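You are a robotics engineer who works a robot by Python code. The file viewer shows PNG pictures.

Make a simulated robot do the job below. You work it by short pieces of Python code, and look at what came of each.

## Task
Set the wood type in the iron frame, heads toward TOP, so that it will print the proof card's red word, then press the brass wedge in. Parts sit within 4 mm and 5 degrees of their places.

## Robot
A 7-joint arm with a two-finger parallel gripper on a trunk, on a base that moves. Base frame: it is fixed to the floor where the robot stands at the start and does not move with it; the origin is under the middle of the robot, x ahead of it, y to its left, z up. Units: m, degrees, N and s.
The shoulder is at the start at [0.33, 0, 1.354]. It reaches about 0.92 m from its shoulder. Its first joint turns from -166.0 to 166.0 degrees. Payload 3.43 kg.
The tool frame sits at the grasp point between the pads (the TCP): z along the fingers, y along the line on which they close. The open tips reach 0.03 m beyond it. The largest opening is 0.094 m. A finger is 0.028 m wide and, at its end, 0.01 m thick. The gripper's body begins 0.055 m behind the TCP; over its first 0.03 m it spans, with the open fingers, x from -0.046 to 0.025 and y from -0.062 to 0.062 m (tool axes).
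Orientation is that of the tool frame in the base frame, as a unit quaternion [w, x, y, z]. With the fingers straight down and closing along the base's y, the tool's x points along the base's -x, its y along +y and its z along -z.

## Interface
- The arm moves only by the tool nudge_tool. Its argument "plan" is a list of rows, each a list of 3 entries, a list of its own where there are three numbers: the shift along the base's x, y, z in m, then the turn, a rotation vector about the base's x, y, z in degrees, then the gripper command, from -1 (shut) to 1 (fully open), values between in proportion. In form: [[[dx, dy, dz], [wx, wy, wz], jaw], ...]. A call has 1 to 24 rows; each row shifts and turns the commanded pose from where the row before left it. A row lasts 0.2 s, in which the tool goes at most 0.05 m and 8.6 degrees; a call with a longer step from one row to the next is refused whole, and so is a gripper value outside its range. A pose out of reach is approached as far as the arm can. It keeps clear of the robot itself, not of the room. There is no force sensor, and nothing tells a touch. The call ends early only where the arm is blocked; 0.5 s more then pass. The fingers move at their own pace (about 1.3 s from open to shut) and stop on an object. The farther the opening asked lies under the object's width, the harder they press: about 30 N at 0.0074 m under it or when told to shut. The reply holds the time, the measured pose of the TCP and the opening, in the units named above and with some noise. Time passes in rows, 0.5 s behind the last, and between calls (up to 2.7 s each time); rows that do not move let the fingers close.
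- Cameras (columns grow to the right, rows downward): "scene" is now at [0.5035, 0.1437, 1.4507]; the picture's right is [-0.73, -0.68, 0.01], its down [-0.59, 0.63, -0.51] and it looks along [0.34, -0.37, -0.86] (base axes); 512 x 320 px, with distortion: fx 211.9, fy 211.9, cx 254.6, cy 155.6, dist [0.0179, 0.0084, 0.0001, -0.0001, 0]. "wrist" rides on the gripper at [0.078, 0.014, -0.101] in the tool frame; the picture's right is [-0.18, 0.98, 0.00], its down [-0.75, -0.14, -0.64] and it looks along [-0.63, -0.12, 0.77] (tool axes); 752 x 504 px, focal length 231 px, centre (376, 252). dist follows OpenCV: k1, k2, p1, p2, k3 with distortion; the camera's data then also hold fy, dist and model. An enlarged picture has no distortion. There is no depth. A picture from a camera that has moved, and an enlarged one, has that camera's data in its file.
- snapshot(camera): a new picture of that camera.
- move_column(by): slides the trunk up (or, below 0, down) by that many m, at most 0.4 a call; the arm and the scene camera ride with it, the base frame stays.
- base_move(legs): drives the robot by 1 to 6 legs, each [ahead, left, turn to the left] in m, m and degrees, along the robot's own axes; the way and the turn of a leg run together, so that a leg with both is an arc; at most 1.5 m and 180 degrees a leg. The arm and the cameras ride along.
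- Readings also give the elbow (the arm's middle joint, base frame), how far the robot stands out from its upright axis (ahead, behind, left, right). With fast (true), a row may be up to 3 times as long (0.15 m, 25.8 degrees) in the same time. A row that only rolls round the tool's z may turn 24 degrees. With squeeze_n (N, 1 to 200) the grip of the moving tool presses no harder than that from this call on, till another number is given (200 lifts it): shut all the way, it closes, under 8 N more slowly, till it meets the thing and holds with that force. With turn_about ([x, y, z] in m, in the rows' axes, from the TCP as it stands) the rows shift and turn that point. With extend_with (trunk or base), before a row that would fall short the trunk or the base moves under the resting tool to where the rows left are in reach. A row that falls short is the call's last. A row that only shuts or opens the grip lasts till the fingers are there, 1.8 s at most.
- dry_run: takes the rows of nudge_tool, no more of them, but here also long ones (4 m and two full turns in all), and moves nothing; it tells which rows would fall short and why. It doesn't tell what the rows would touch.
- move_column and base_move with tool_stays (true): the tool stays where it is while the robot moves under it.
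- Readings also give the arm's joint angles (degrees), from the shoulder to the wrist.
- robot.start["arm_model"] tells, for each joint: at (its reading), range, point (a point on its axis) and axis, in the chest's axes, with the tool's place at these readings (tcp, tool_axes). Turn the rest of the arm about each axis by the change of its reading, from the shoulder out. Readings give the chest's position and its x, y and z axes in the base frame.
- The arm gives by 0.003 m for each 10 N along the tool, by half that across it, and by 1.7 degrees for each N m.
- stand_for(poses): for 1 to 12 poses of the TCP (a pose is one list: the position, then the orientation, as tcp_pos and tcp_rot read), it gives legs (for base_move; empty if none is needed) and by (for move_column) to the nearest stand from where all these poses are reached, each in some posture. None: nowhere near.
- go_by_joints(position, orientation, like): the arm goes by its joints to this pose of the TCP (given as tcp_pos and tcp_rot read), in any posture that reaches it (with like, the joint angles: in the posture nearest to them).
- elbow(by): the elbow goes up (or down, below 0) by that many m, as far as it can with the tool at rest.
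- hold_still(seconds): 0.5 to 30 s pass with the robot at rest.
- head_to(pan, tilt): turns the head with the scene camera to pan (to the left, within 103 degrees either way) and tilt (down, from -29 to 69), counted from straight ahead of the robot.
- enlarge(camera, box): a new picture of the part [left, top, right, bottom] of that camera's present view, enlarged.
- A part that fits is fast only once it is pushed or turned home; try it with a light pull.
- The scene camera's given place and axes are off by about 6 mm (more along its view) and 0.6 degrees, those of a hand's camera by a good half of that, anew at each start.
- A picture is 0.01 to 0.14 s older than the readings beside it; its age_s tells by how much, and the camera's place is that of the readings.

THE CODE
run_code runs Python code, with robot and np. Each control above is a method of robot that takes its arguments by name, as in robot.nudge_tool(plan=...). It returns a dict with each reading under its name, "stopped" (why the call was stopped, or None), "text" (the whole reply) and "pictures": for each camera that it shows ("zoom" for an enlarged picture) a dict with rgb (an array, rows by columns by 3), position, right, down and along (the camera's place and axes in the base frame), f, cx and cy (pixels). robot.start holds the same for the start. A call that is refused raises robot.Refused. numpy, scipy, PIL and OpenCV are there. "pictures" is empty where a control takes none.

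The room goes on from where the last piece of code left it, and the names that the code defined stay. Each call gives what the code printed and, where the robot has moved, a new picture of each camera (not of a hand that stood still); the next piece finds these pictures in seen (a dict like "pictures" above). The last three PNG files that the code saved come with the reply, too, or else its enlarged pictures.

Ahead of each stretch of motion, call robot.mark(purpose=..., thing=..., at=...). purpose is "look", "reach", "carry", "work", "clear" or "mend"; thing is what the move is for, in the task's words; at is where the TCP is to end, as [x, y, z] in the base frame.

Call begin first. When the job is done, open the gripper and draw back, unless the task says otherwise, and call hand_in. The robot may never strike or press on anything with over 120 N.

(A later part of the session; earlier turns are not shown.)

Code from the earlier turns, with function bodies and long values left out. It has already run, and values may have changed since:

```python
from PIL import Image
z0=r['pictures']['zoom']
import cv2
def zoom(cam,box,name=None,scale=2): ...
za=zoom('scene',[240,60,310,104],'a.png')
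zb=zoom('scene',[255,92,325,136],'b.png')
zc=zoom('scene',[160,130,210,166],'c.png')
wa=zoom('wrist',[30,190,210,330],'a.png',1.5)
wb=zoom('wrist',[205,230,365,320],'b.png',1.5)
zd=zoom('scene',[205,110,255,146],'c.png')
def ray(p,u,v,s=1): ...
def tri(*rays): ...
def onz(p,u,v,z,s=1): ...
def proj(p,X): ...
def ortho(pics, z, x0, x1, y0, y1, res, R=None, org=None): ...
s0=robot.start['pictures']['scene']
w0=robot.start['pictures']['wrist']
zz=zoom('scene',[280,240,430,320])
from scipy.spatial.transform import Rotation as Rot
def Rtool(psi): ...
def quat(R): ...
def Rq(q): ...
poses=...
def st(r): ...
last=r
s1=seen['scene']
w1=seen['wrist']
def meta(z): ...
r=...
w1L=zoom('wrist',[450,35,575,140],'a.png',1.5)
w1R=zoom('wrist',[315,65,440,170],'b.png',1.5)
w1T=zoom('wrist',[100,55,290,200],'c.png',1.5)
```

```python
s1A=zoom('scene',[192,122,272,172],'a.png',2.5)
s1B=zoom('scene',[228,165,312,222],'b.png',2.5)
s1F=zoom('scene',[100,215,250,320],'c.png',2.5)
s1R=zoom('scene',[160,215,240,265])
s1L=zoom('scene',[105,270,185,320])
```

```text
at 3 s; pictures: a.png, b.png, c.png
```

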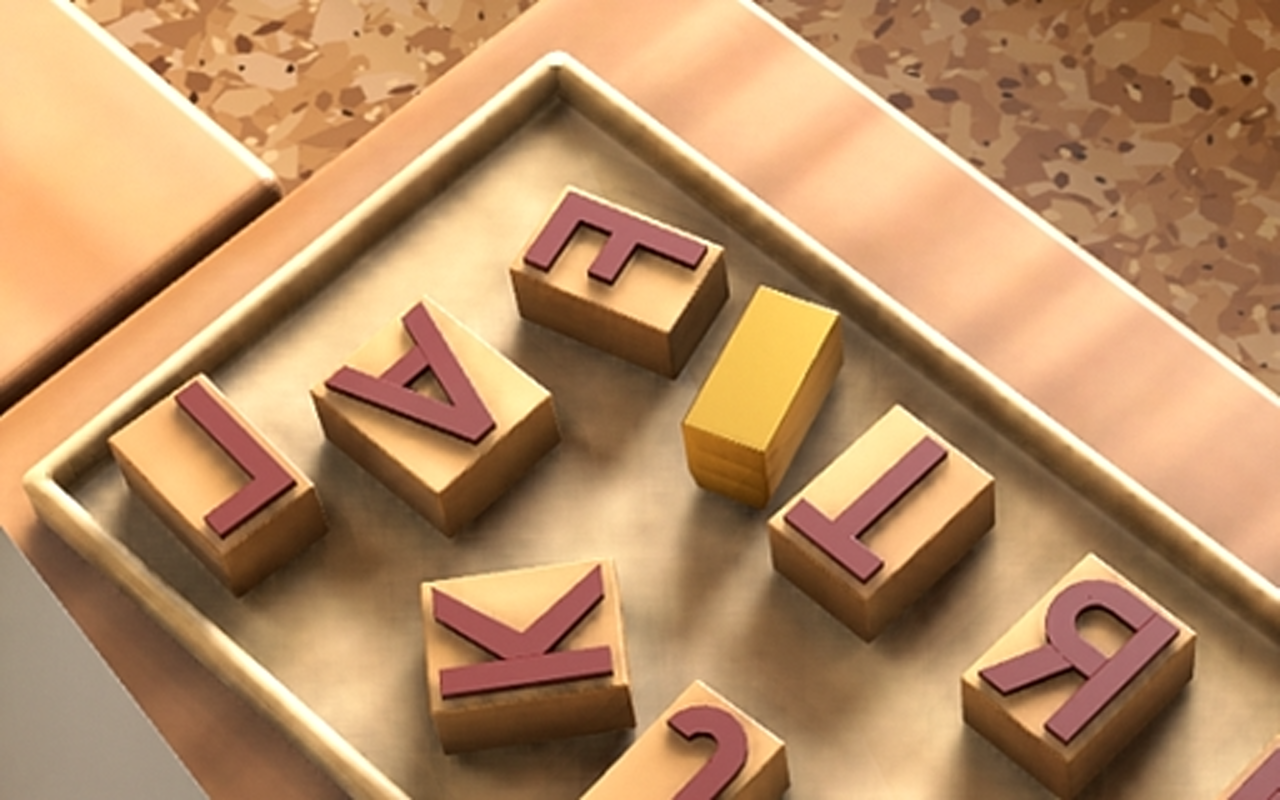

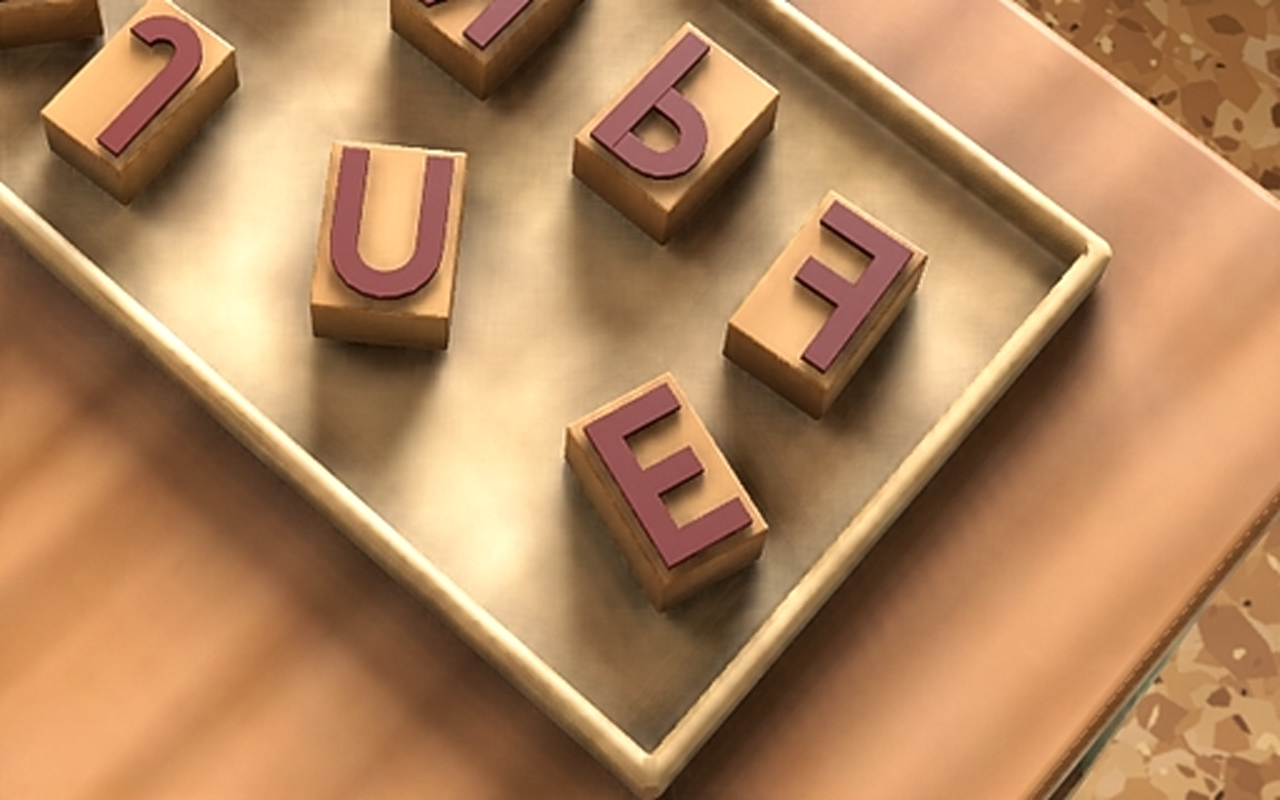

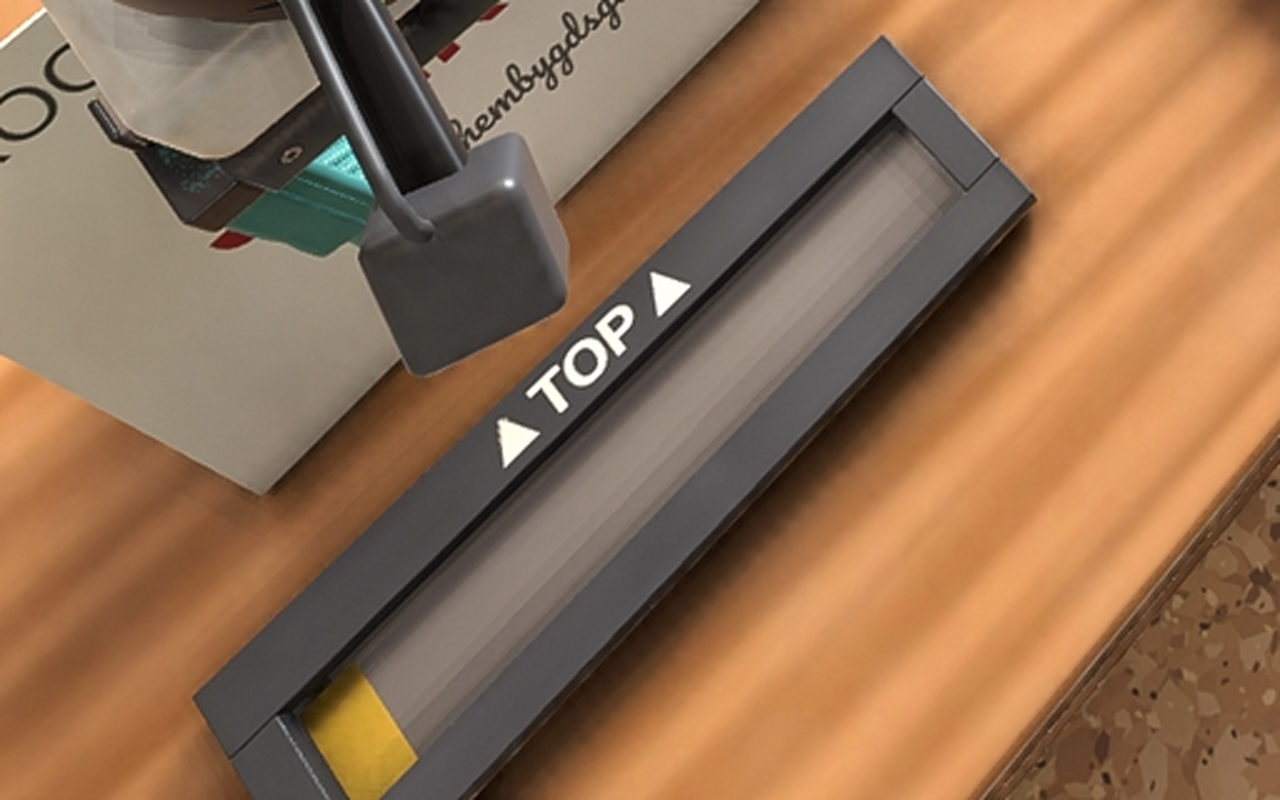

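```python
from scipy.optimize import least_squares
# views: name -> (camera kind)
OBS=[]  # (viewname, kind, pic, u,v,scale, pointname)
def add(view,kind,pic,s,d):
    for k,uv in d.items():
        if uv is not None: OBS.append((view,kind,meta(pic),uv[0],uv[1],s,k))
def blk(n,hl,hr,fr,fl): # corners seen from above with head up: head-left, head-right, foot-right, foot-left
    return {n+'.hl':hl,n+'.hr':hr,n+'.fr':fr,n+'.fl':fl}
add('s1','s',s1A,2.5,{**blk('L',(108,440),(203,373),(315,485),(223,556)),
 **blk('A',(552,395),(440,497),(311,391),(424,294)),
 **blk('F2',(510,268),(568,186),(724,249),(668,333)),
 **blk('W',(761,285),(840,311),(764,451),(683,423)),
 **blk('T',(867,600),(769,520),(897,405),(994,479)),
 **blk('K',(612,558),(629,684),(436,713),(422,583)),
 **blk('R',(1092,553),(1195,634),(1068,760),(962,678)),
 **blk('J',None,None,(698,680),(786,743))})
add('s1','s',s1B,2.5,{**blk('J',(119,170),(42,112),None,(236,47)),
 **blk('U',(333,142),(467,153),(449,316),(311,305)),
 **blk('P',(667,211),(573,139),(688,22),(779,93)),
 **blk('F1',(832,190),(928,255),(822,388),(727,323)),
 **blk('E',(768,528),(667,584),(566,428),(668,372)),
 'E.hr_b':(660,610),'U.fr_b':(446,349),'U.fl_b':(313,337),'F1.fr_b':(819,418),'P.hl_b':(663,243),'J.hl_b':(125,204)})
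add('s0','s',za,2,{**blk('L',(121,196),None,(248,253),(171,276)),
 **blk('A',(434,246),(332,285),(267,201),(365,166)),
 **blk('F2',(433,167),(497,129),(589,196),(526,235)),
 **blk('W',(608,213),(657,244),(568,308),(516,279)),
 **blk('T',(601,424),(552,362),(678,315),(727,376)),
 **blk('K',(438,343),(419,424),(279,402),(301,327)),
 **blk('J',(391,535),(344,481),(470,432),(515,481)),
 **blk('R',(778,436),(833,503),(705,548),(650,482)),'J.hl_b':(390,582),'T.hl_b':(601,467),'R.fr_b':(702,595),'L.fl_b':(173,325),'A.hr_b':(331,331)})
add('s0','s',zb,2,{**blk('U',(355,100),(452,135),(389,233),(287,197)),
 **blk('P',(597,218),(541,153),(670,103),(726,168)),
 **blk('F1',(738,242),(800,305),(672,367),(613,299)),
 **blk('E',(592,436),(484,449),(456,326),(556,316)),'F1.fr_b':(665,409),'E.hl_b':(579,482),'E.hr_b':(480,491),'U.fr_b':(384,279),'U.fl_b':(284,242),'P.hl_b':(590,264)})
add('w1','w',w1T,1.5,{**blk('F1',(367,416),(283,310),(408,261),(489,372)),
 **blk('E',(494,182),(606,197),(655,381),(553,366)),
 **blk('U',(781,687),(682,621),(733,521),(833,589)),
 **blk('P',(524,482),(589,584),(469,610),(399,515)),'F1.fl_b':(531,356),'F1.fr_b':(455,250),'E.fr_b':(691,365),'E.hr_b':(644,191),'U.fl_b':(861,572),'U.fr_b':(764,502),'P.hr_b':(623,561),'P.hl_b':(559,467)})
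add('w0','w',wa,1.5,{**blk('F1',None,(291,191),(429,208),(464,263)),**blk('E',(504,193),(592,216),(610,301),(523,281)),'F1.fr_b':(464,173),'E.hl_b':(553,165),
 **blk('J',(800,521),(827,557),None,(703,512))})
# frame: o=outer top corner, s=seam at the outer edge, i=inner top corner
add('s0','s',zc,2,{'f.oNL':(266,555),'f.oFL':(160,227),'f.sFL':(189,314),'f.sNL':(241,479)})
add('s0','s',zd,2,{'f.oNR':(824,393),'f.oFR':(665,116),'f.sFR':(708,189),'f.sNR':(789,331),'f.iFR':(641,215),'f.iNR':(722,355),'f.oNR_b':(826,433)})
add('w0','w',wb,1.5,{'f.oNL':(1053,335),'f.oFL':(1021,526),'f.oNR':(97,225),'f.oFR':(157,416),'f.iFR':(189,372),'f.iNR':(165,277),'f.sNR':(111,270),'f.sFR':(143,368),'f.sNL':(1043,398),'f.sFL':(1028,484),'f.oNR_b':(119,196)})
add('w1','w',w1L,1.5,{'f.oNL':(877,78),'f.oFL':(745,641),'f.sNL':(844,217),'f.sFL':(776,503)})
add('w1','w',w1R,1.5,{'f.oNR':(192,227),'f.oFR':(315,685),'f.sNR':(222,339),'f.sFR':(284,572),'f.iNR':(301,321),'f.iFR':(356,556)})
add('s1','s',s1F,2.5,{'f.oFR':(883,35),'f.oNR':(1035,198),'f.sFR':(924,77),'f.sNR':(999,157),'f.iFR':(891,110),'f.iNR':(966,191),'f.oFL':(193,697),'f.sFL':(231,759)})
BL=['J','U','L','K','A','F1','F2','E','T','R','P','W']
def corr(p,d,t=None):
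    # d: 3 shift + 3 rot (rad) in the camera's axes ; t: per-view shift/rot in base axes
    C=np.c_[p['right'],p['down'],p['along']]
    U_,_,Vt=np.linalg.svd(C);C=U_@Vt
    pos=p['position']+C@d[:3]; C=C@Rot.from_rotvec(d[3:]).as_matrix()
    if t is not None: pos=pos+t[:3]; C=Rot.from_rotvec(t[3:]).as_matrix()@C
    q=dict(p); q.update(position=pos,right=C[:,0],down=C[:,1],along=C[:,2]); return q
def point(M,name):
    n,c=name.split('.'); bot=c.endswith('_b'); c=c.replace('_b','')
    if n=='f':
        x,y,th,z,Lo,Wo,Wi,eR=M['f'][:8]
        e1=np.array([np.cos(th),np.sin(th),0]);e2=np.array([-np.sin(th),np.cos(th),0])
        a={'F':1,'N':-1}[c[1]]*(Wo if c[0]=='o' else Wi)/2
        b={'L':1,'R':-1}[c[2]]*Lo/2+(eR if c[0]=='i' else 0)
        return np.array([x,y,M['z'][3] if bot else z])+a*e1+b*e2
    x,y,th,w=M[n][:4]; Lb,zt,zb_=M['z'][:3]
    if n=='W': Lb,zt=M['Wz']
    e1=np.array([np.cos(th),np.sin(th),0]);e2=np.array([-np.sin(th),np.cos(th),0])
    return np.array([x,y,zb_ if bot else zt])+e1*Lb/2*{'h':1,'f':-1}[c[0]]+e2*w/2*{'l':1,'r':-1}[c[1]]
M={'f':np.array([0.97,-0.085,np.radians(-21),0.76,0.31,0.085,0.045,0.02]),'z':np.array([0.044,0.76,0.74,0.74]),'Wz':np.array([0.044,0.765]),'cs':np.zeros(6),'cw':np.zeros(6)}
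for n in BL:
    c={}
    for o in OBS:
        if o[6].startswith(n+'.') and o[0]=='s1' and not o[6].endswith('_b'): c[o[6][-2:]]=onz(o[2],o[3],o[4],0.76,o[5])
    ctr=np.mean(list(c.values()),0); h=c['hl']+c['hr']-c['fl']-c['fr']
    M[n]=np.array([ctr[0],ctr[1],np.arctan2(h[1],h[0]),np.linalg.norm(c['hl']-c['hr'])])
def solve(M,verbose=True):
    M=dict(M)
    for o in OBS: M.setdefault('v_'+o[0],np.zeros(6))
    keys=list(M); sz=np.cumsum([0]+[len(M[k]) for k in keys])
    un=lambda x:{k:x[sz[i]:sz[i+1]] for i,k in enumerate(keys)}
    groups={}
    for o in OBS: groups.setdefault((o[0],o[1],o[2]['f'],o[2]['cx'],o[2]['cy']),[]).append(o)
    def res(x,det=False):
        m=un(x); out=[]; info=[]
        for g,os_ in groups.items():
            p=corr(os_[0][2],m['c'+g[1]],m['v_'+g[0]])
            uv=proj(p,np.array([point(m,o[6]) for o in os_]))
            ob=np.array([[(o[3]+.5)/o[5]-.5,(o[4]+.5)/o[5]-.5] for o in os_])
            e=(uv-ob)*os_[0][5]; out.append(e.ravel()/1.5)
            if det: info+= [(o[0],o[6],ee) for o,ee in zip(os_,e)]
        if det: return info
        out.append(m['cs']/np.array([.004,.004,.007,.007,.007,.007])); out.append(m['cw']/np.array([.0025,.0025,.004,.004,.004,.004]))
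        for k in keys:
            if k.startswith('v_'): out.append(m[k]/np.array([.0004]*3+[.001]*3))
        return np.concatenate(out)
    s=least_squares(res,np.concatenate([M[k] for k in keys]),loss='soft_l1',f_scale=2,x_scale=0.001)
    m=un(s.x); info=res(s.x,True)
    cov=np.linalg.pinv(s.jac.T@s.jac); sd=un(np.sqrt(np.diag(cov)))
    if verbose:
        print('rms',np.sqrt(np.mean([e@e for _,_,e in info])))
        print('bad',[(a,b,e.round(1)) for a,b,e in info if np.linalg.norm(e)>5])
        for k in keys:
            if k in BL: print(k,m[k][:2],'head %.1f w %.1f'%(np.degrees(m[k][2]),m[k][3]*1000))
            else: print(k,m[k],'sd',sd[k] if not k.startswith('v_') else '')
    return m
M=solve(M)
```

```text
rms 3.614328511618137
bad [('s0', 'T.hl', array([ 4. , -3.6])), ('s0', 'E.hr', array([ 6.6, -2.3])), ('w0', 'F1.fr', array([-12.5,  -5.3])), ('w0', 'E.hr', array([4.3, 5.9])), ('w0', 'E.fl', array([ 0.9, -5.9])), ('s0', 'f.oFL', array([2.8, 4.5])), ('s0', 'f.oNR', array([2.4, 7.3])), ('s0', 'f.oFR', array([1.9, 6. ])), ('w0', 'f.oNL', array([-0.4, 19.1])), ('w0', 'f.oNR', array([-0.6, -5.7])), ('w1', 'f.oNL', array([  2.3, -15.5])), ('w1', 'f.oFL', array([  0.7, -12.1])), ('w1', 'f.sNL', array([-2.2,  4.6])), ('w1', 'f.oNR', array([ -1.4, -14.6])), ('w1', 'f.oFR', array([ -3. , -11.2])), ('s1', 'f.oFL', array([3.5, 3.8]))]
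f [ 0.9799 -0.0862 -0.3749  0.763   0.3087  0.0909  0.046   0.0164] sd [0.003  0.0025 0.0027 0.0036 0.0009 0.0006 0.0003 0.0002]
z [0.0444 0.7718 0.7526 0.7506] sd [0.0002 0.0036 0.0036 0.0036]
Wz [0.0434 0.7785] sd [0.0004 0.0037]
cs [-0.0046  0.0006  0.0081  0.0079 -0.0058  0.0039] sd [0.0026 0.0021 0.0033 0.0016 0.0022 0.0024]
cw [-0.0014  0.0006 -0.0018  0.0044  0.0004 -0.0049] sd [0.0023 0.0022 0.0035 0.0019 0.0019 0.0021]
J [ 0.9572 -0.4321] head 72.9 w 26.2
U [ 0.8825 -0.4174] head -74.5 w 33.0
L [ 1.0943 -0.4677] head -24.2 w 27.4
K [ 1.0051 -0.4531] head -148.7 w 34.7
A [ 1.0548 -0.5044] head 160.7 w 37.4
F1 [ 0.7771 -0.442 ] head -106.4 w 28.4
F2 [ 1.0303 -0.5566] head -5.1 w 28.3
E [ 0.7977 -0.3824] head 140.9 w 28.3
T [ 0.9427 -0.5162] head 69.8 w 31.4
R [ 0.8849 -0.4944] head -110.5 w 31.9
P [ 0.8267 -0.4729] head 69.8 w 30.3
W [ 0.982  -0.5366] head -91.2 w 20.9
v_s1 [ 0.      0.0001 -0.0001  0.0002 -0.0001  0.0004] sd 
v_s0 [ 0.     -0.      0.0001 -0.0002 -0.0002 -0.0004] sd 
v_w1 [-0.0001 -0.0001 -0.0002 -0.      0.0002  0.0006] sd 
v_w0 [ 0.      0.0001  0.0002 -0.      0.0001 -0.0004] sd
at 3 s; pictures: none, as the robot has not moved
```

```python
def point(M,name):
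    n,c=name.split('.'); bot=c.endswith('_b'); c=c.replace('_b','')
    if n=='p': return M[name]
    if n=='f':
        x,y,th,z,Lo,wN,Wi,eR,wF=M['f'][:9]
        e1=np.array([np.cos(th),np.sin(th),0]);e2=np.array([-np.sin(th),np.cos(th),0])
        a={'F':1,'N':-1}[c[1]]*(Wi/2+({'F':wF,'N':wN}[c[1]] if c[0]=='o' else 0))
        b={'L':1,'R':-1}[c[2]]*Lo/2+(eR if c[0]=='i' else 0)
        return np.array([x,y,M['z'][3] if bot else z])+a*e1+b*e2
    x,y,th,w=M[n][:4]; Lb,zt,zb_=M['z'][:3]
    if n=='W': Lb,zt=M['Wz']
    e1=np.array([np.cos(th),np.sin(th),0]);e2=np.array([-np.sin(th),np.cos(th),0])
    return np.array([x,y,zb_ if bot else zt])+e1*Lb/2*{'h':1,'f':-1}[c[0]]+e2*w/2*{'l':1,'r':-1}[c[1]]
M['f']=np.r_[M['f'][:5],0.022,M['f'][6:8],0.022]
M=solve(M)
def C(p,kind,view=None): return corr(p,M['c'+kind],M.get('v_'+view) if view else None)
im=ortho([C(s1,'s'),C(s1A,'s'),C(s1B,'s')],M['z'][1],0.72,1.16,-0.64,-0.30,0.0004)
def px(P): return (int((-0.30-P[1])/0.0004),int((1.16-P[0])/0.0004))
for n in BL:
    c=[point(M,n+'.'+k) for k in ('hl','hr','fr','fl')]
    cv2.polylines(im,[np.array([px(p) for p in c])],True,(0,255,0),1)
    if n in 'TRP': continue
    x,y,th,w=M[n]; e1=np.array([np.cos(th),np.sin(th)]);e2=np.array([-np.sin(th),np.cos(th)])
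    for s in (1,-1):
        c=[np.array([x,y])+s*e1*a+e2*b for a,b in ((0.027,-.014),(0.037,-.014),(0.037,.014),(0.027,.014))]
        cv2.polylines(im,[np.array([px(p) for p in c])],True,(0,0,255) if s>0 else (0,200,255),2)
Image.fromarray(im).save('a.png')
```

```text
rms 2.797756535305984
bad [('s0', 'T.hl', array([ 4. , -3.6])), ('s0', 'E.hr', array([ 6.7, -2.3])), ('w0', 'F1.fr', array([-12.5,  -5.2])), ('w0', 'E.hr', array([4.3, 6. ])), ('w0', 'E.fl', array([ 0.9, -5.9])), ('w0', 'f.oNL', array([-1.2, 22.8]))]
f [ 0.9799 -0.0863 -0.3739  0.7631  0.3092  0.0199  0.046   0.0168  0.0253] sd [0.003  0.0025 0.0026 0.0035 0.0008 0.0002 0.0002 0.0002 0.0002]
z [0.0444 0.772  0.7527 0.7486] sd [0.0002 0.0036 0.0036 0.0036]
Wz [0.0434 0.7787] sd [0.0004 0.0037]
cs [-0.0049  0.0002  0.0081  0.0081 -0.0061  0.0047] sd [0.0025 0.0021 0.0033 0.0016 0.0021 0.0023]
cw [-0.0014  0.0004 -0.0019  0.0029  0.0006 -0.0051] sd [0.0023 0.0021 0.0035 0.0018 0.0018 0.0021]
J [ 0.9579 -0.4325] head 72.8 w 26.2
U [ 0.8831 -0.4178] head -74.6 w 33.0
L [ 1.0951 -0.4683] head -24.3 w 27.4
K [ 1.0058 -0.4536] head -148.7 w 34.8
A [ 1.0556 -0.5049] head 160.6 w 37.4
F1 [ 0.7777 -0.4423] head -106.4 w 28.4
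F2 [ 1.031  -0.5572] head -5.1 w 28.3
E [ 0.7983 -0.3826] head 140.9 w 28.3
T [ 0.9434 -0.5166] head 69.7 w 31.4
R [ 0.8855 -0.4948] head -110.6 w 31.9
P [ 0.8273 -0.4732] head 69.8 w 30.3
W [ 0.9827 -0.5371] head -91.2 w 20.9
v_s1 [-0.      0.     -0.0001  0.0002 -0.0001  0.0003] sd 
v_s0 [ 0.0001 -0.      0.0001 -0.0002 -0.0002 -0.0003] sd 
v_w1 [-0.     -0.0001 -0.0001 -0.      0.0001  0.0007] sd 
v_w0 [-0.      0.0001  0.0001 -0.      0.0002 -0.0004] sd
at 3 s; pictures: a.png
```

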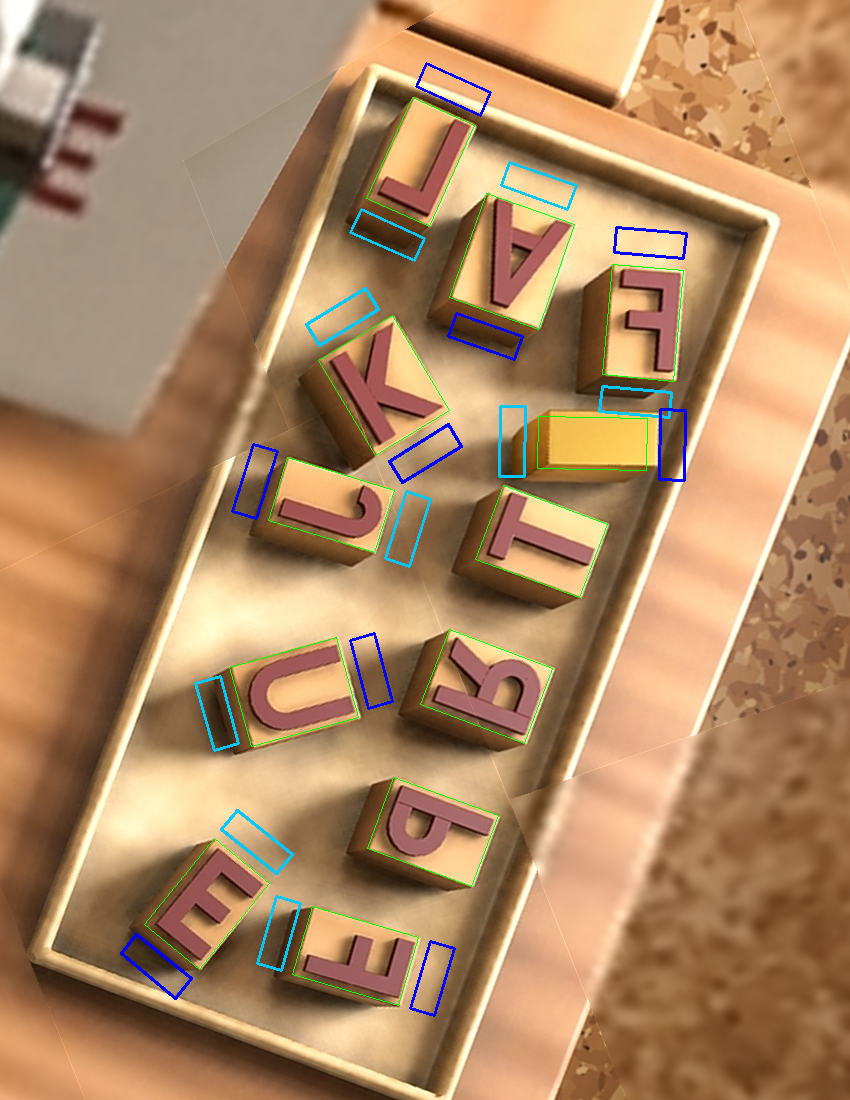

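```python
fL=zoom('wrist',[220,195,385,320],'a.png',1.5)
fR=zoom('wrist',[410,170,575,300],'b.png',1.5)
sF=zoom('scene',[95,165,205,270],'c.png',2.5)
p=C(w1L,'w','w1')
x,y,th,zf=M['f'][:4]; e1=np.array([np.cos(th),np.sin(th),0]);e2=np.array([-np.sin(th),np.cos(th),0])
def ab(P): return np.array([(P-[x,y,0])@e1,(P-[x,y,0])@e2])*1000
for n,uv,z in [('wall top in N',(746,243),zf),('wall top in F',(693,516),zf),('strip',(740,245),zf),('patch wall N',(709,253),zf-.012),('patch wall F',(663,498),zf-.012),('patch N',(588,279),zf-.012),('patch F',(551,517),zf-.012)]:
    print(n,ab(onz(p,*uv,z,1.5)))
print('patch F',tri(ray(p,551,517,1.5),ray(C(s1F,'s','s1'),356,664,2.5),ray(C(zc,'s','s0'),390,286,2)))
print('tray NL',tri(ray(C(w1T,'w','w1'),677,68,1.5),ray(C(s1B,'s','s1'),652,770,2.5),ray(C(zb,'s','s0'),428,572,2)))
print('tray FR',tri(ray(C(s1A,'s','s1'),556,58,2.5),ray(C(za,'s','s0'),518,65,2)))
print('tray NR',tri(ray(C(s1B,'s','s1'),1102,247,2.5),ray(C(zb,'s','s0'),950,356,2),ray(C(w1T,'w','w1'),122,212,1.5)))
```

```text
wall top in N [-22.2654 137.6307]
wall top in F [ 22.3829 138.4413]
strip [-22.1506 136.5991]
patch wall N [-20.5189 137.348 ]
patch wall F [ 20.5994 137.8852]
patch N [-20.4437 115.0651]
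patch F [ 20.0473 115.4506]
patch F (array([1.0397, 0.0134, 0.7529]), [0.3, 0.4, 0.1])
tray NL (array([ 0.7798, -0.3207,  0.7598]), [1.2, 0.8, 0.8])
tray FR (array([ 1.0774, -0.6167,  0.7608]), [0.3, 0.3])
tray NR (array([ 0.7182, -0.483 ,  0.7604]), [0.3, 0.5, 0.6])
at 3 s; pictures: a.png, b.png, c.png
```

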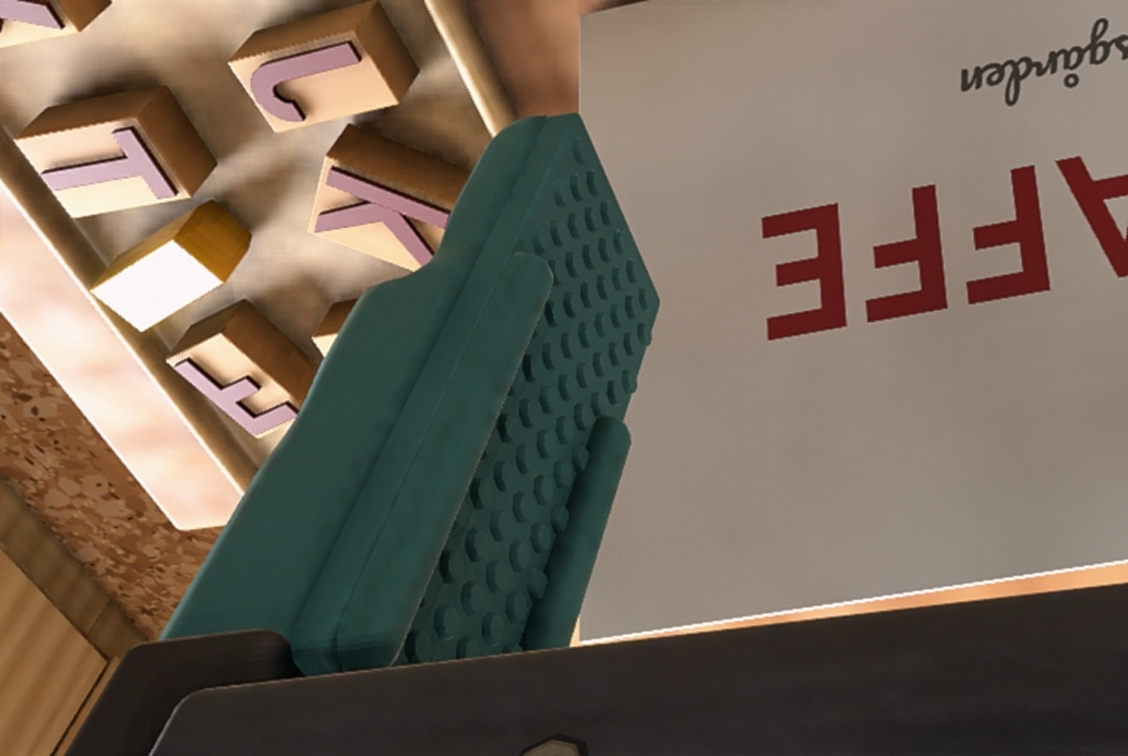

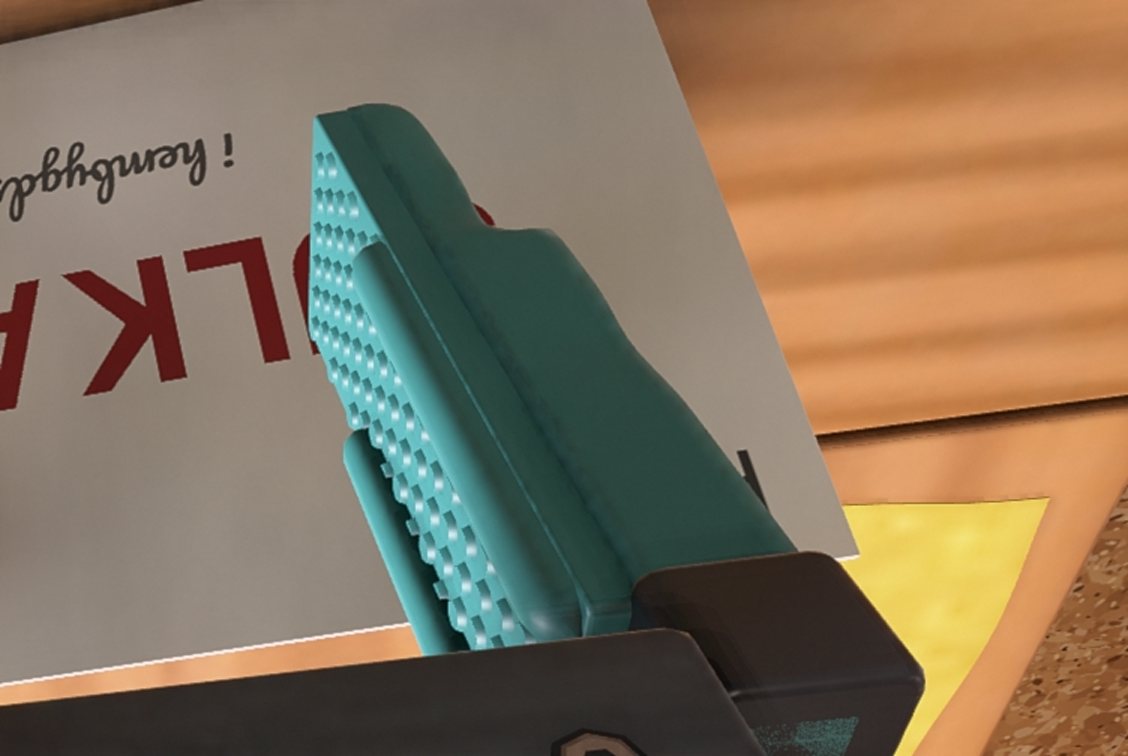

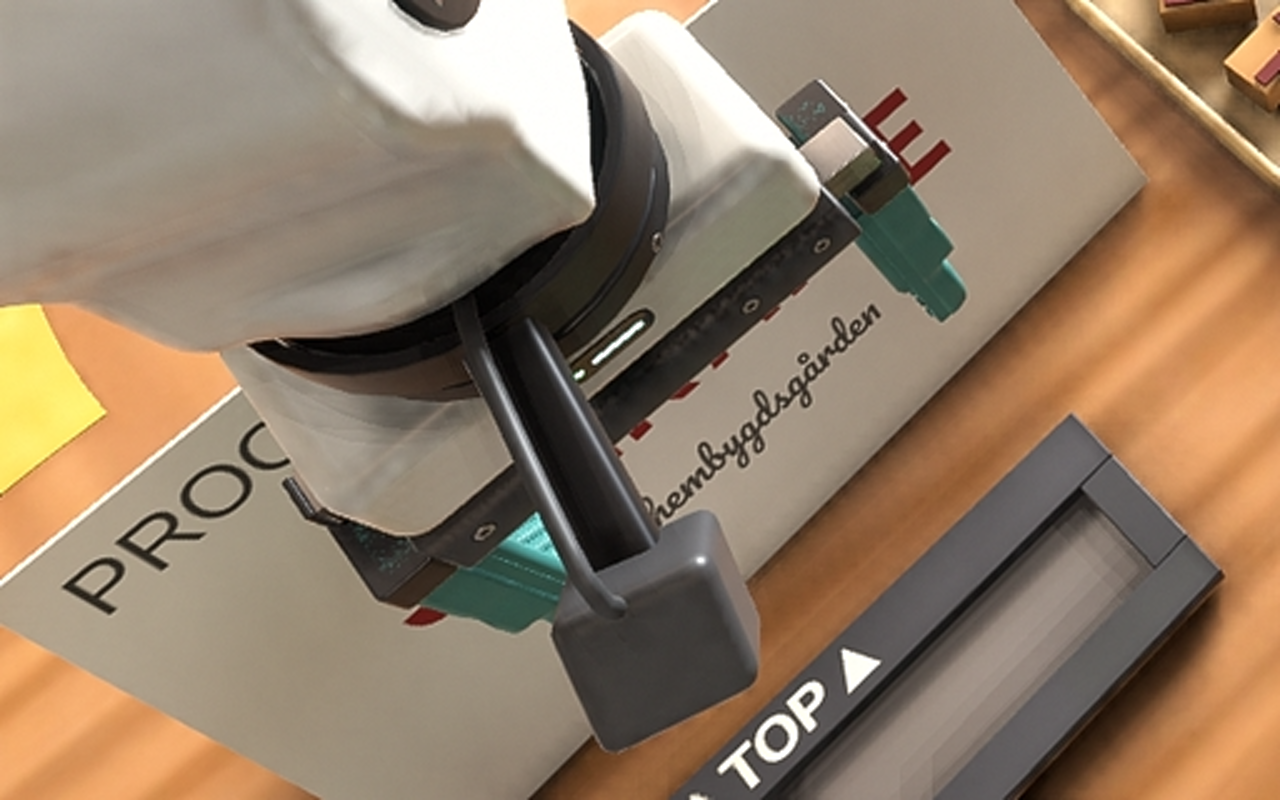

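```python
S0=C(z0,'s','s0'); S1=C(s1,'s','s1'); W1=C(w1,'w','w1')
cardFR,_=tri(ray(S0,275,148),ray(C(sF,'s','s1'),1147,178,2.5),ray(C(fL,'w','w1'),581,15,1.5))
cardTR,e_=tri(ray(S0,244,22),ray(C(w0,'w','w0'),168,371),ray(S1,186,147))
cardFL,_=tri(ray(S0,76,223),ray(C(s1F,'s','s1'),262,494,2.5))
cardTL,e2_=tri(ray(S0,13,98),ray(C(fR,'w','w1'),859,555,1.5))
for P in (cardFR,cardTR,cardFL,cardTL): print(P,ab(P))
print(e_,e2_)
am=robot.start['arm_model']
def fk(q):
    T=np.eye(4); pts=[]
    for i in range(7):
        a=np.array(am['axis'][i]);a=a/np.linalg.norm(a);p=np.array(am['point'][i])
        R=Rot.from_rotvec(a*np.radians(q[i]-am['at'][i])).as_matrix()
        A=np.eye(4);A[:3,:3]=R;A[:3,3]=p-R@p
        pts.append(T[:3,:3]@p+T[:3,3]); T=T@A
    return T[:3,:3]@np.array(am['tcp'])+T[:3,3],T[:3,:3]@np.array(am['tool_axes']).T,pts
cp=np.array(last['chest position']);cR=np.array(last['chest axes']).T
rng=np.array(am['range'])
def ik(P,psi,q0,dz):
    Pc=cR.T@(np.array(P)-cp-[0,0,dz]);Rc=cR.T@Rtool(psi)
    def f(q):
        p,R,_=fk(q); return np.r_[(p-Pc)*1000,np.degrees(Rot.from_matrix(R@Rc.T).as_rotvec())*3,(q-q0)*0.003]
    s=least_squares(f,q0); return s.x,np.linalg.norm(s.fun[:6])
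thf=np.degrees(M['f'][2])
def slot(b,z,a=0):
    x,y,th=M['f'][:3]
    return np.array([x+a*np.cos(th)-b*np.sin(th),y+a*np.sin(th)+b*np.cos(th),z])
seq=[('J',162.8),(-.125,68.6),('U',195.4),(-.095,248.6),('L',245.7),(-.06,248.6),('K',121.3),(-.03,248.6),('A',250.6),(0.005,68.6),('F2',84.9),(.04,68.6),('F1',-16.4),(.07,68.6),('E',230.9),(.1,68.6),('W',178.8),(.127,68.6)]
for dz in (-0.12,-0.18):
    q=np.array(last['joint angles'],float);P0=np.array(last['tcp_pos'])+[0,0,dz];ps0=158.8
    for n,ps in seq:
        P=np.r_[M[n][:2],0.795] if isinstance(n,str) else slot(n,0.795)
        for t in (0.25,.5,.75,1): q,e=ik(P0+(P-P0)*t,ps0+(ps-ps0)*t,q,dz)
        P0,ps0=P,ps
        print(dz,n,q.round(0),round(e,1))
```

```text
[ 0.993  -0.36    0.7421] [ 112.2039 -249.9576]
[ 1.0793 -0.3842  0.9274] [ 201.4023 -240.9472]
[ 1.1023 -0.0172  0.7562] [ 88.7126 109.0143]
[ 1.198  -0.0481  0.9256] [189.1267 115.2648]
[2.9, 1.9, 2.5] [0.2, 0.2]
-0.12 J [-44.  57.  90.  85. -57. -87. -46.] 0.0
-0.12 -0.125 [-76.  75. 114. 100. -70. -70.  59.] 0.0
-0.12 U [ -54.   43.   88.  102.  -44. -100.  -80.] 0.0
-0.12 -0.095 [ -89.   42.   86.  101.  -43. -102.  -95.] 0.0
-0.12 L [ -22.   57.   61.   45.  -47.  -85. -104.] 0.0
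-0.12 -0.06 [-90.  46.  87.  97. -47. -98. -93.] 0.0
-0.12 K [-36.  61.  88.  72. -62. -83.   0.] 0.0
-0.12 -0.03 [-91.  45.  83.  94. -45. -99. -87.] 0.0
-0.12 A [ -21.   54.   62.   53.  -46.  -88. -116.] 0.0
-0.12 0.005 [-86.  70. 106.  87. -71. -74.  84.] 0.0
-0.12 F2 [-15.  66.  86.  47. -70. -77.  40.] 0.0
-0.12 0.04 [-86.  72. 107.  82. -74. -72.  89.] 0.0
-0.12 F1 [-41.  66. 112. 112. -59. -81.  97.] 0.0
-0.12 0.07 [-87.  72. 106.  77. -76. -71.  95.] 0.0
-0.12 E [ -90.   16.  103.  122.  -18. -118.  -94.] 0.0
-0.12 0.1 [-88.  65.  95.  72. -67. -79. 103.] 0.0
-0.12 W [-22.  50.  65.  67. -44. -93. -55.] 0.0
-0.12 0.127 [-87.  65.  93.  67. -68. -79. 107.] 0.0
-0.18 J [-44.  62.  88.  90. -62. -92. -49.] 0.0
-0.18 -0.125 [-78.  77. 108. 106. -73. -78.  58.] 0.0
-0.18 U [ -51.   49.   85.  106.  -52. -105.  -85.] 0.0
-0.18 -0.095 [ -86.   47.   82.  106.  -49. -107. -100.] 0.0
-0.18 L [ -25.   61.   62.   53.  -51.  -92. -107.] 0.0
-0.18 -0.06 [ -88.   50.   83.  102.  -52. -104.  -97.] 0.0
-0.18 K [-37.  65.  86.  78. -65. -89.  -2.] 0.0
-0.18 -0.03 [ -89.   49.   79.   99.  -50. -105.  -91.] 0.0
-0.18 A [ -23.   58.   62.   60.  -49.  -95. -119.] 0.0
-0.18 0.005 [-88.  73. 100.  93. -72. -81.  82.] 0.0
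-0.18 F2 [-18.  70.  84.  55. -70. -83.  37.] 0.0
-0.18 0.04 [-88.  75. 101.  88. -75. -79.  88.] 0.0
-0.18 F1 [-41.  69. 106. 118. -65. -87.  95.] 0.0
-0.18 0.07 [-89.  75. 100.  83. -76. -79.  93.] 0.0
-0.18 E [ -71.   19.   84.  127.  -24. -128. -100.] 0.0
-0.18 0.1 [-90.  67.  89.  78. -68. -87. 101.] 0.0
-0.18 W [ -22.   52.   62.   73.  -46. -101.  -57.] 0.0
-0.18 0.127 [-89.  67.  87.  73. -67. -86. 106.] 0.0
at 3 s; pictures: none, as the robot has not moved
```

```python
robot.mark(purpose='reach',thing='wood type J',at=[0.958,-0.4325,0.83])
READ=[(robot.start['tcp_pos'],robot.start['tcp_rot'],meta(w0)),(last['tcp_pos'],last['tcp_rot'],meta(w1))]
r=robot.move_column(by=-0.12); st(r); last=r
w2=robot.snapshot(camera='wrist')['pictures']['wrist']; s2=robot.snapshot(camera='scene')['pictures']['scene']
READ.append((r['tcp_pos'],r['tcp_rot'],meta(w2)))
for P,q,c in READ:
    R=Rq(q); print(R.T@(c['position']-np.array(P))*1000, R.T@c['right'],R.T@c['along'])
def boxof(p,pts,m=6):
    uv=proj(p,np.array(pts)); h,w=p['rgb'].shape[:2]
    return [int(max(0,uv[:,0].min()-m)),int(max(0,uv[:,1].min()-m)),int(min(w,uv[:,0].max()+m)),int(min(h,uv[:,1].max()+m))]
W2=C(w2,'w')
w2L=zoom('wrist',boxof(W2,[slot(b,0.763,a) for b in(0.1,0.16) for a in (-.045,.05)]),'a.png',1.5)
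w2R=zoom('wrist',boxof(W2,[slot(b,0.763,a) for b in(-0.1,-0.16) for a in (-.045,.05)]),'b.png',1.5)
```

```text
{'stopped': None, 'time': 5.0, 'tcp_pos': [0.958, -0.1727, 0.9399], 'tcp_rot': [0.0, 0.184, 0.983, 0.001], 'finger_gap': 0.0939, 'joint angles': [-83.3, 71.9, 89.0, 108.7, -73.0, -96.7, -24.3], 'elbow': [0.75, 0.0861, 1.1198], 'robot x, y, heading': [0.2456, -0.0935, -21.4], 'chest position': [0.5489, -0.2123, 1.2346]}
[  78.1   15.3 -101.6] [-0.1844  0.9828  0.0006] [-0.6292 -0.1185  0.7681]
[  78.4731   15.9326 -100.4518] [-0.185   0.9826  0.0001] [-0.63   -0.1188  0.7675]
[  79.8103   15.0528 -101.9412] [-0.1867  0.9824  0.0011] [-0.6301 -0.1204  0.7671]
at 5 s; pictures: scene, wrist, a.png, b.png
```

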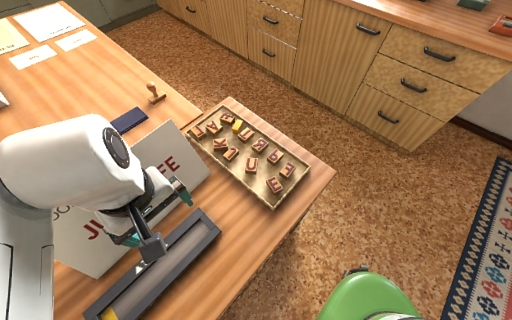

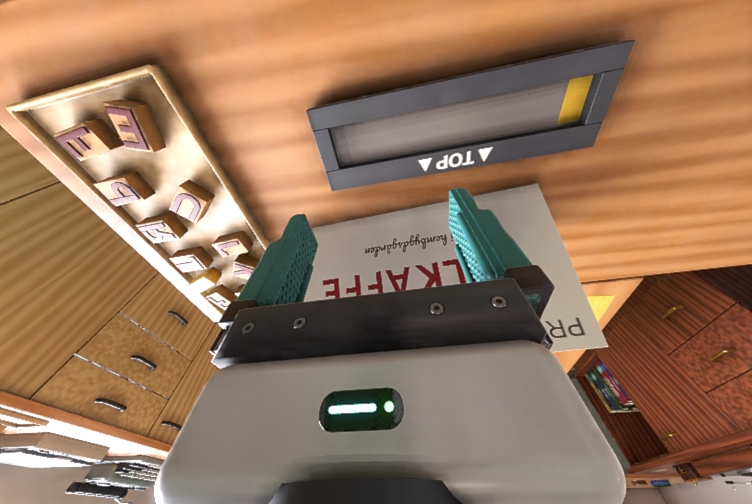

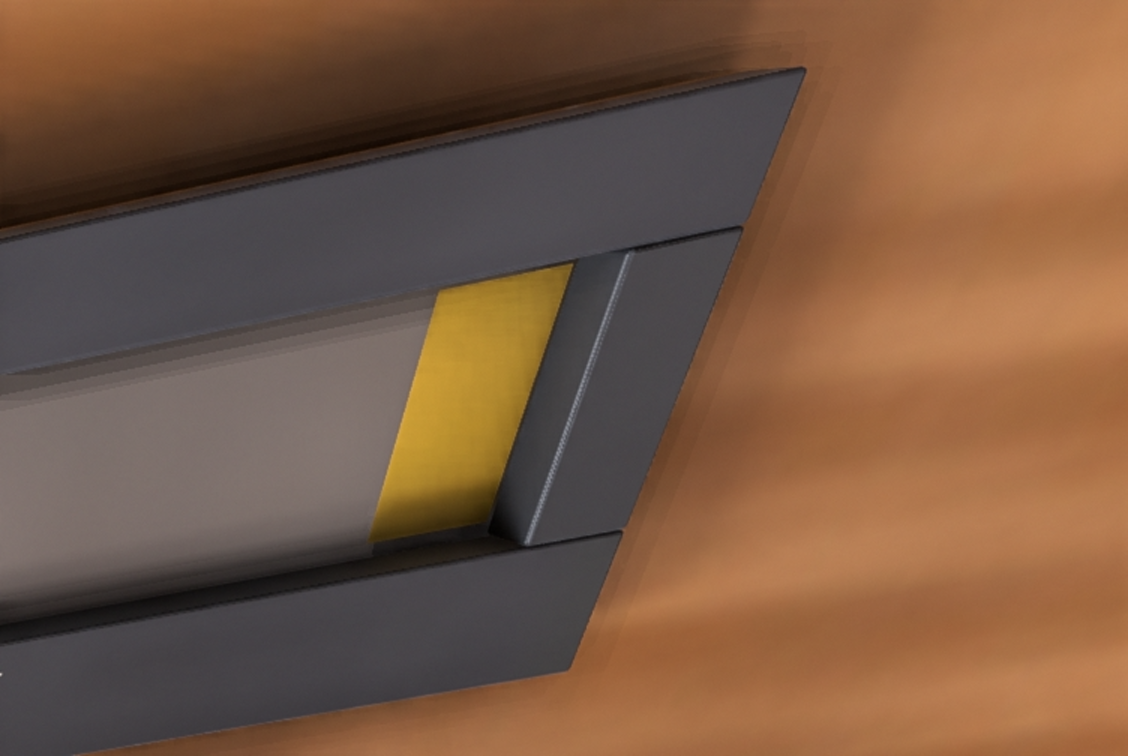

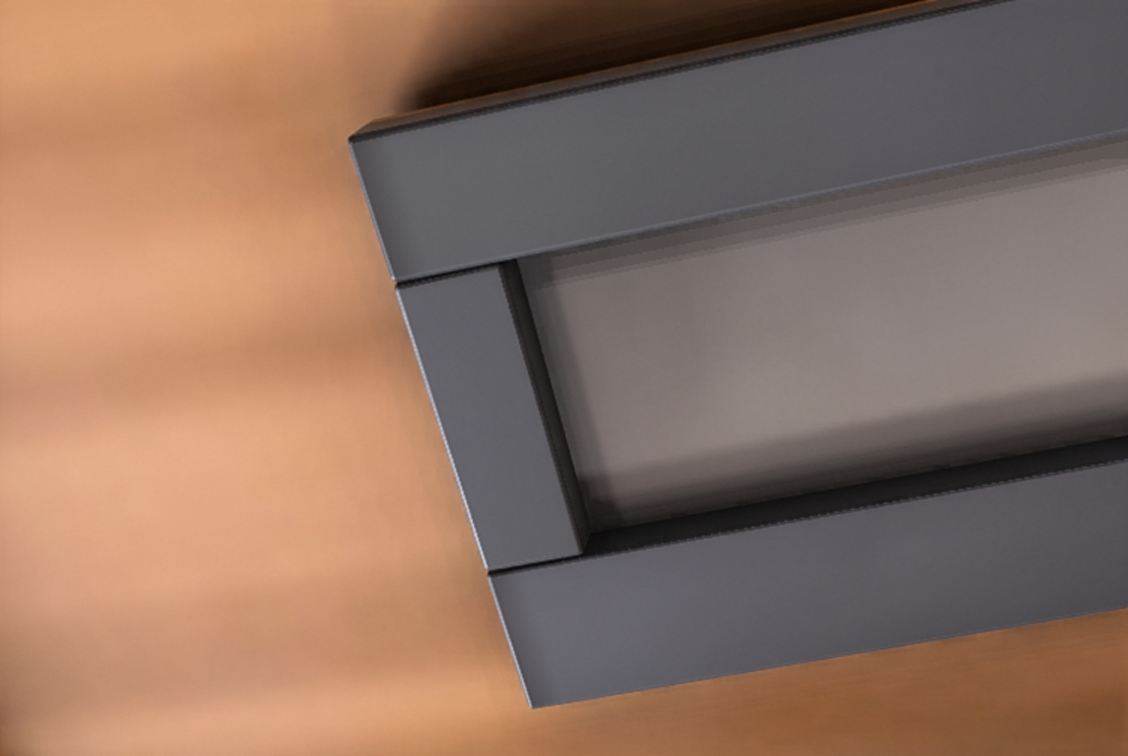

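```python
add('w2','w',w2L,1.5,{'f.oNL':(806,68),'f.oFL':(570,669),'f.sNL':(744,226),'f.sFL':(623,529)})
add('w2','w',w2R,1.5,{'f.oNR':(349,139),'f.oFR':(532,708),'f.sNR':(395,286),'f.sFR':(487,572),'f.iNR':(500,262),'f.iFR':(581,555)})
OBS[:]=[o for o in OBS if not (o[0]=='w0' and o[6] in('f.oNL','F1.fr'))]
f2L=zoom('wrist',[270,205,345,255],'a.png',1.5)
f2R=zoom('wrist',[420,180,495,235],'b.png',1.5)
s2A=zoom('scene',[185,100,290,165],'c.png',2.5)
s2B=zoom('scene',[225,145,320,210])
```

```text
at 5 s; pictures: a.png, b.png, c.png
```

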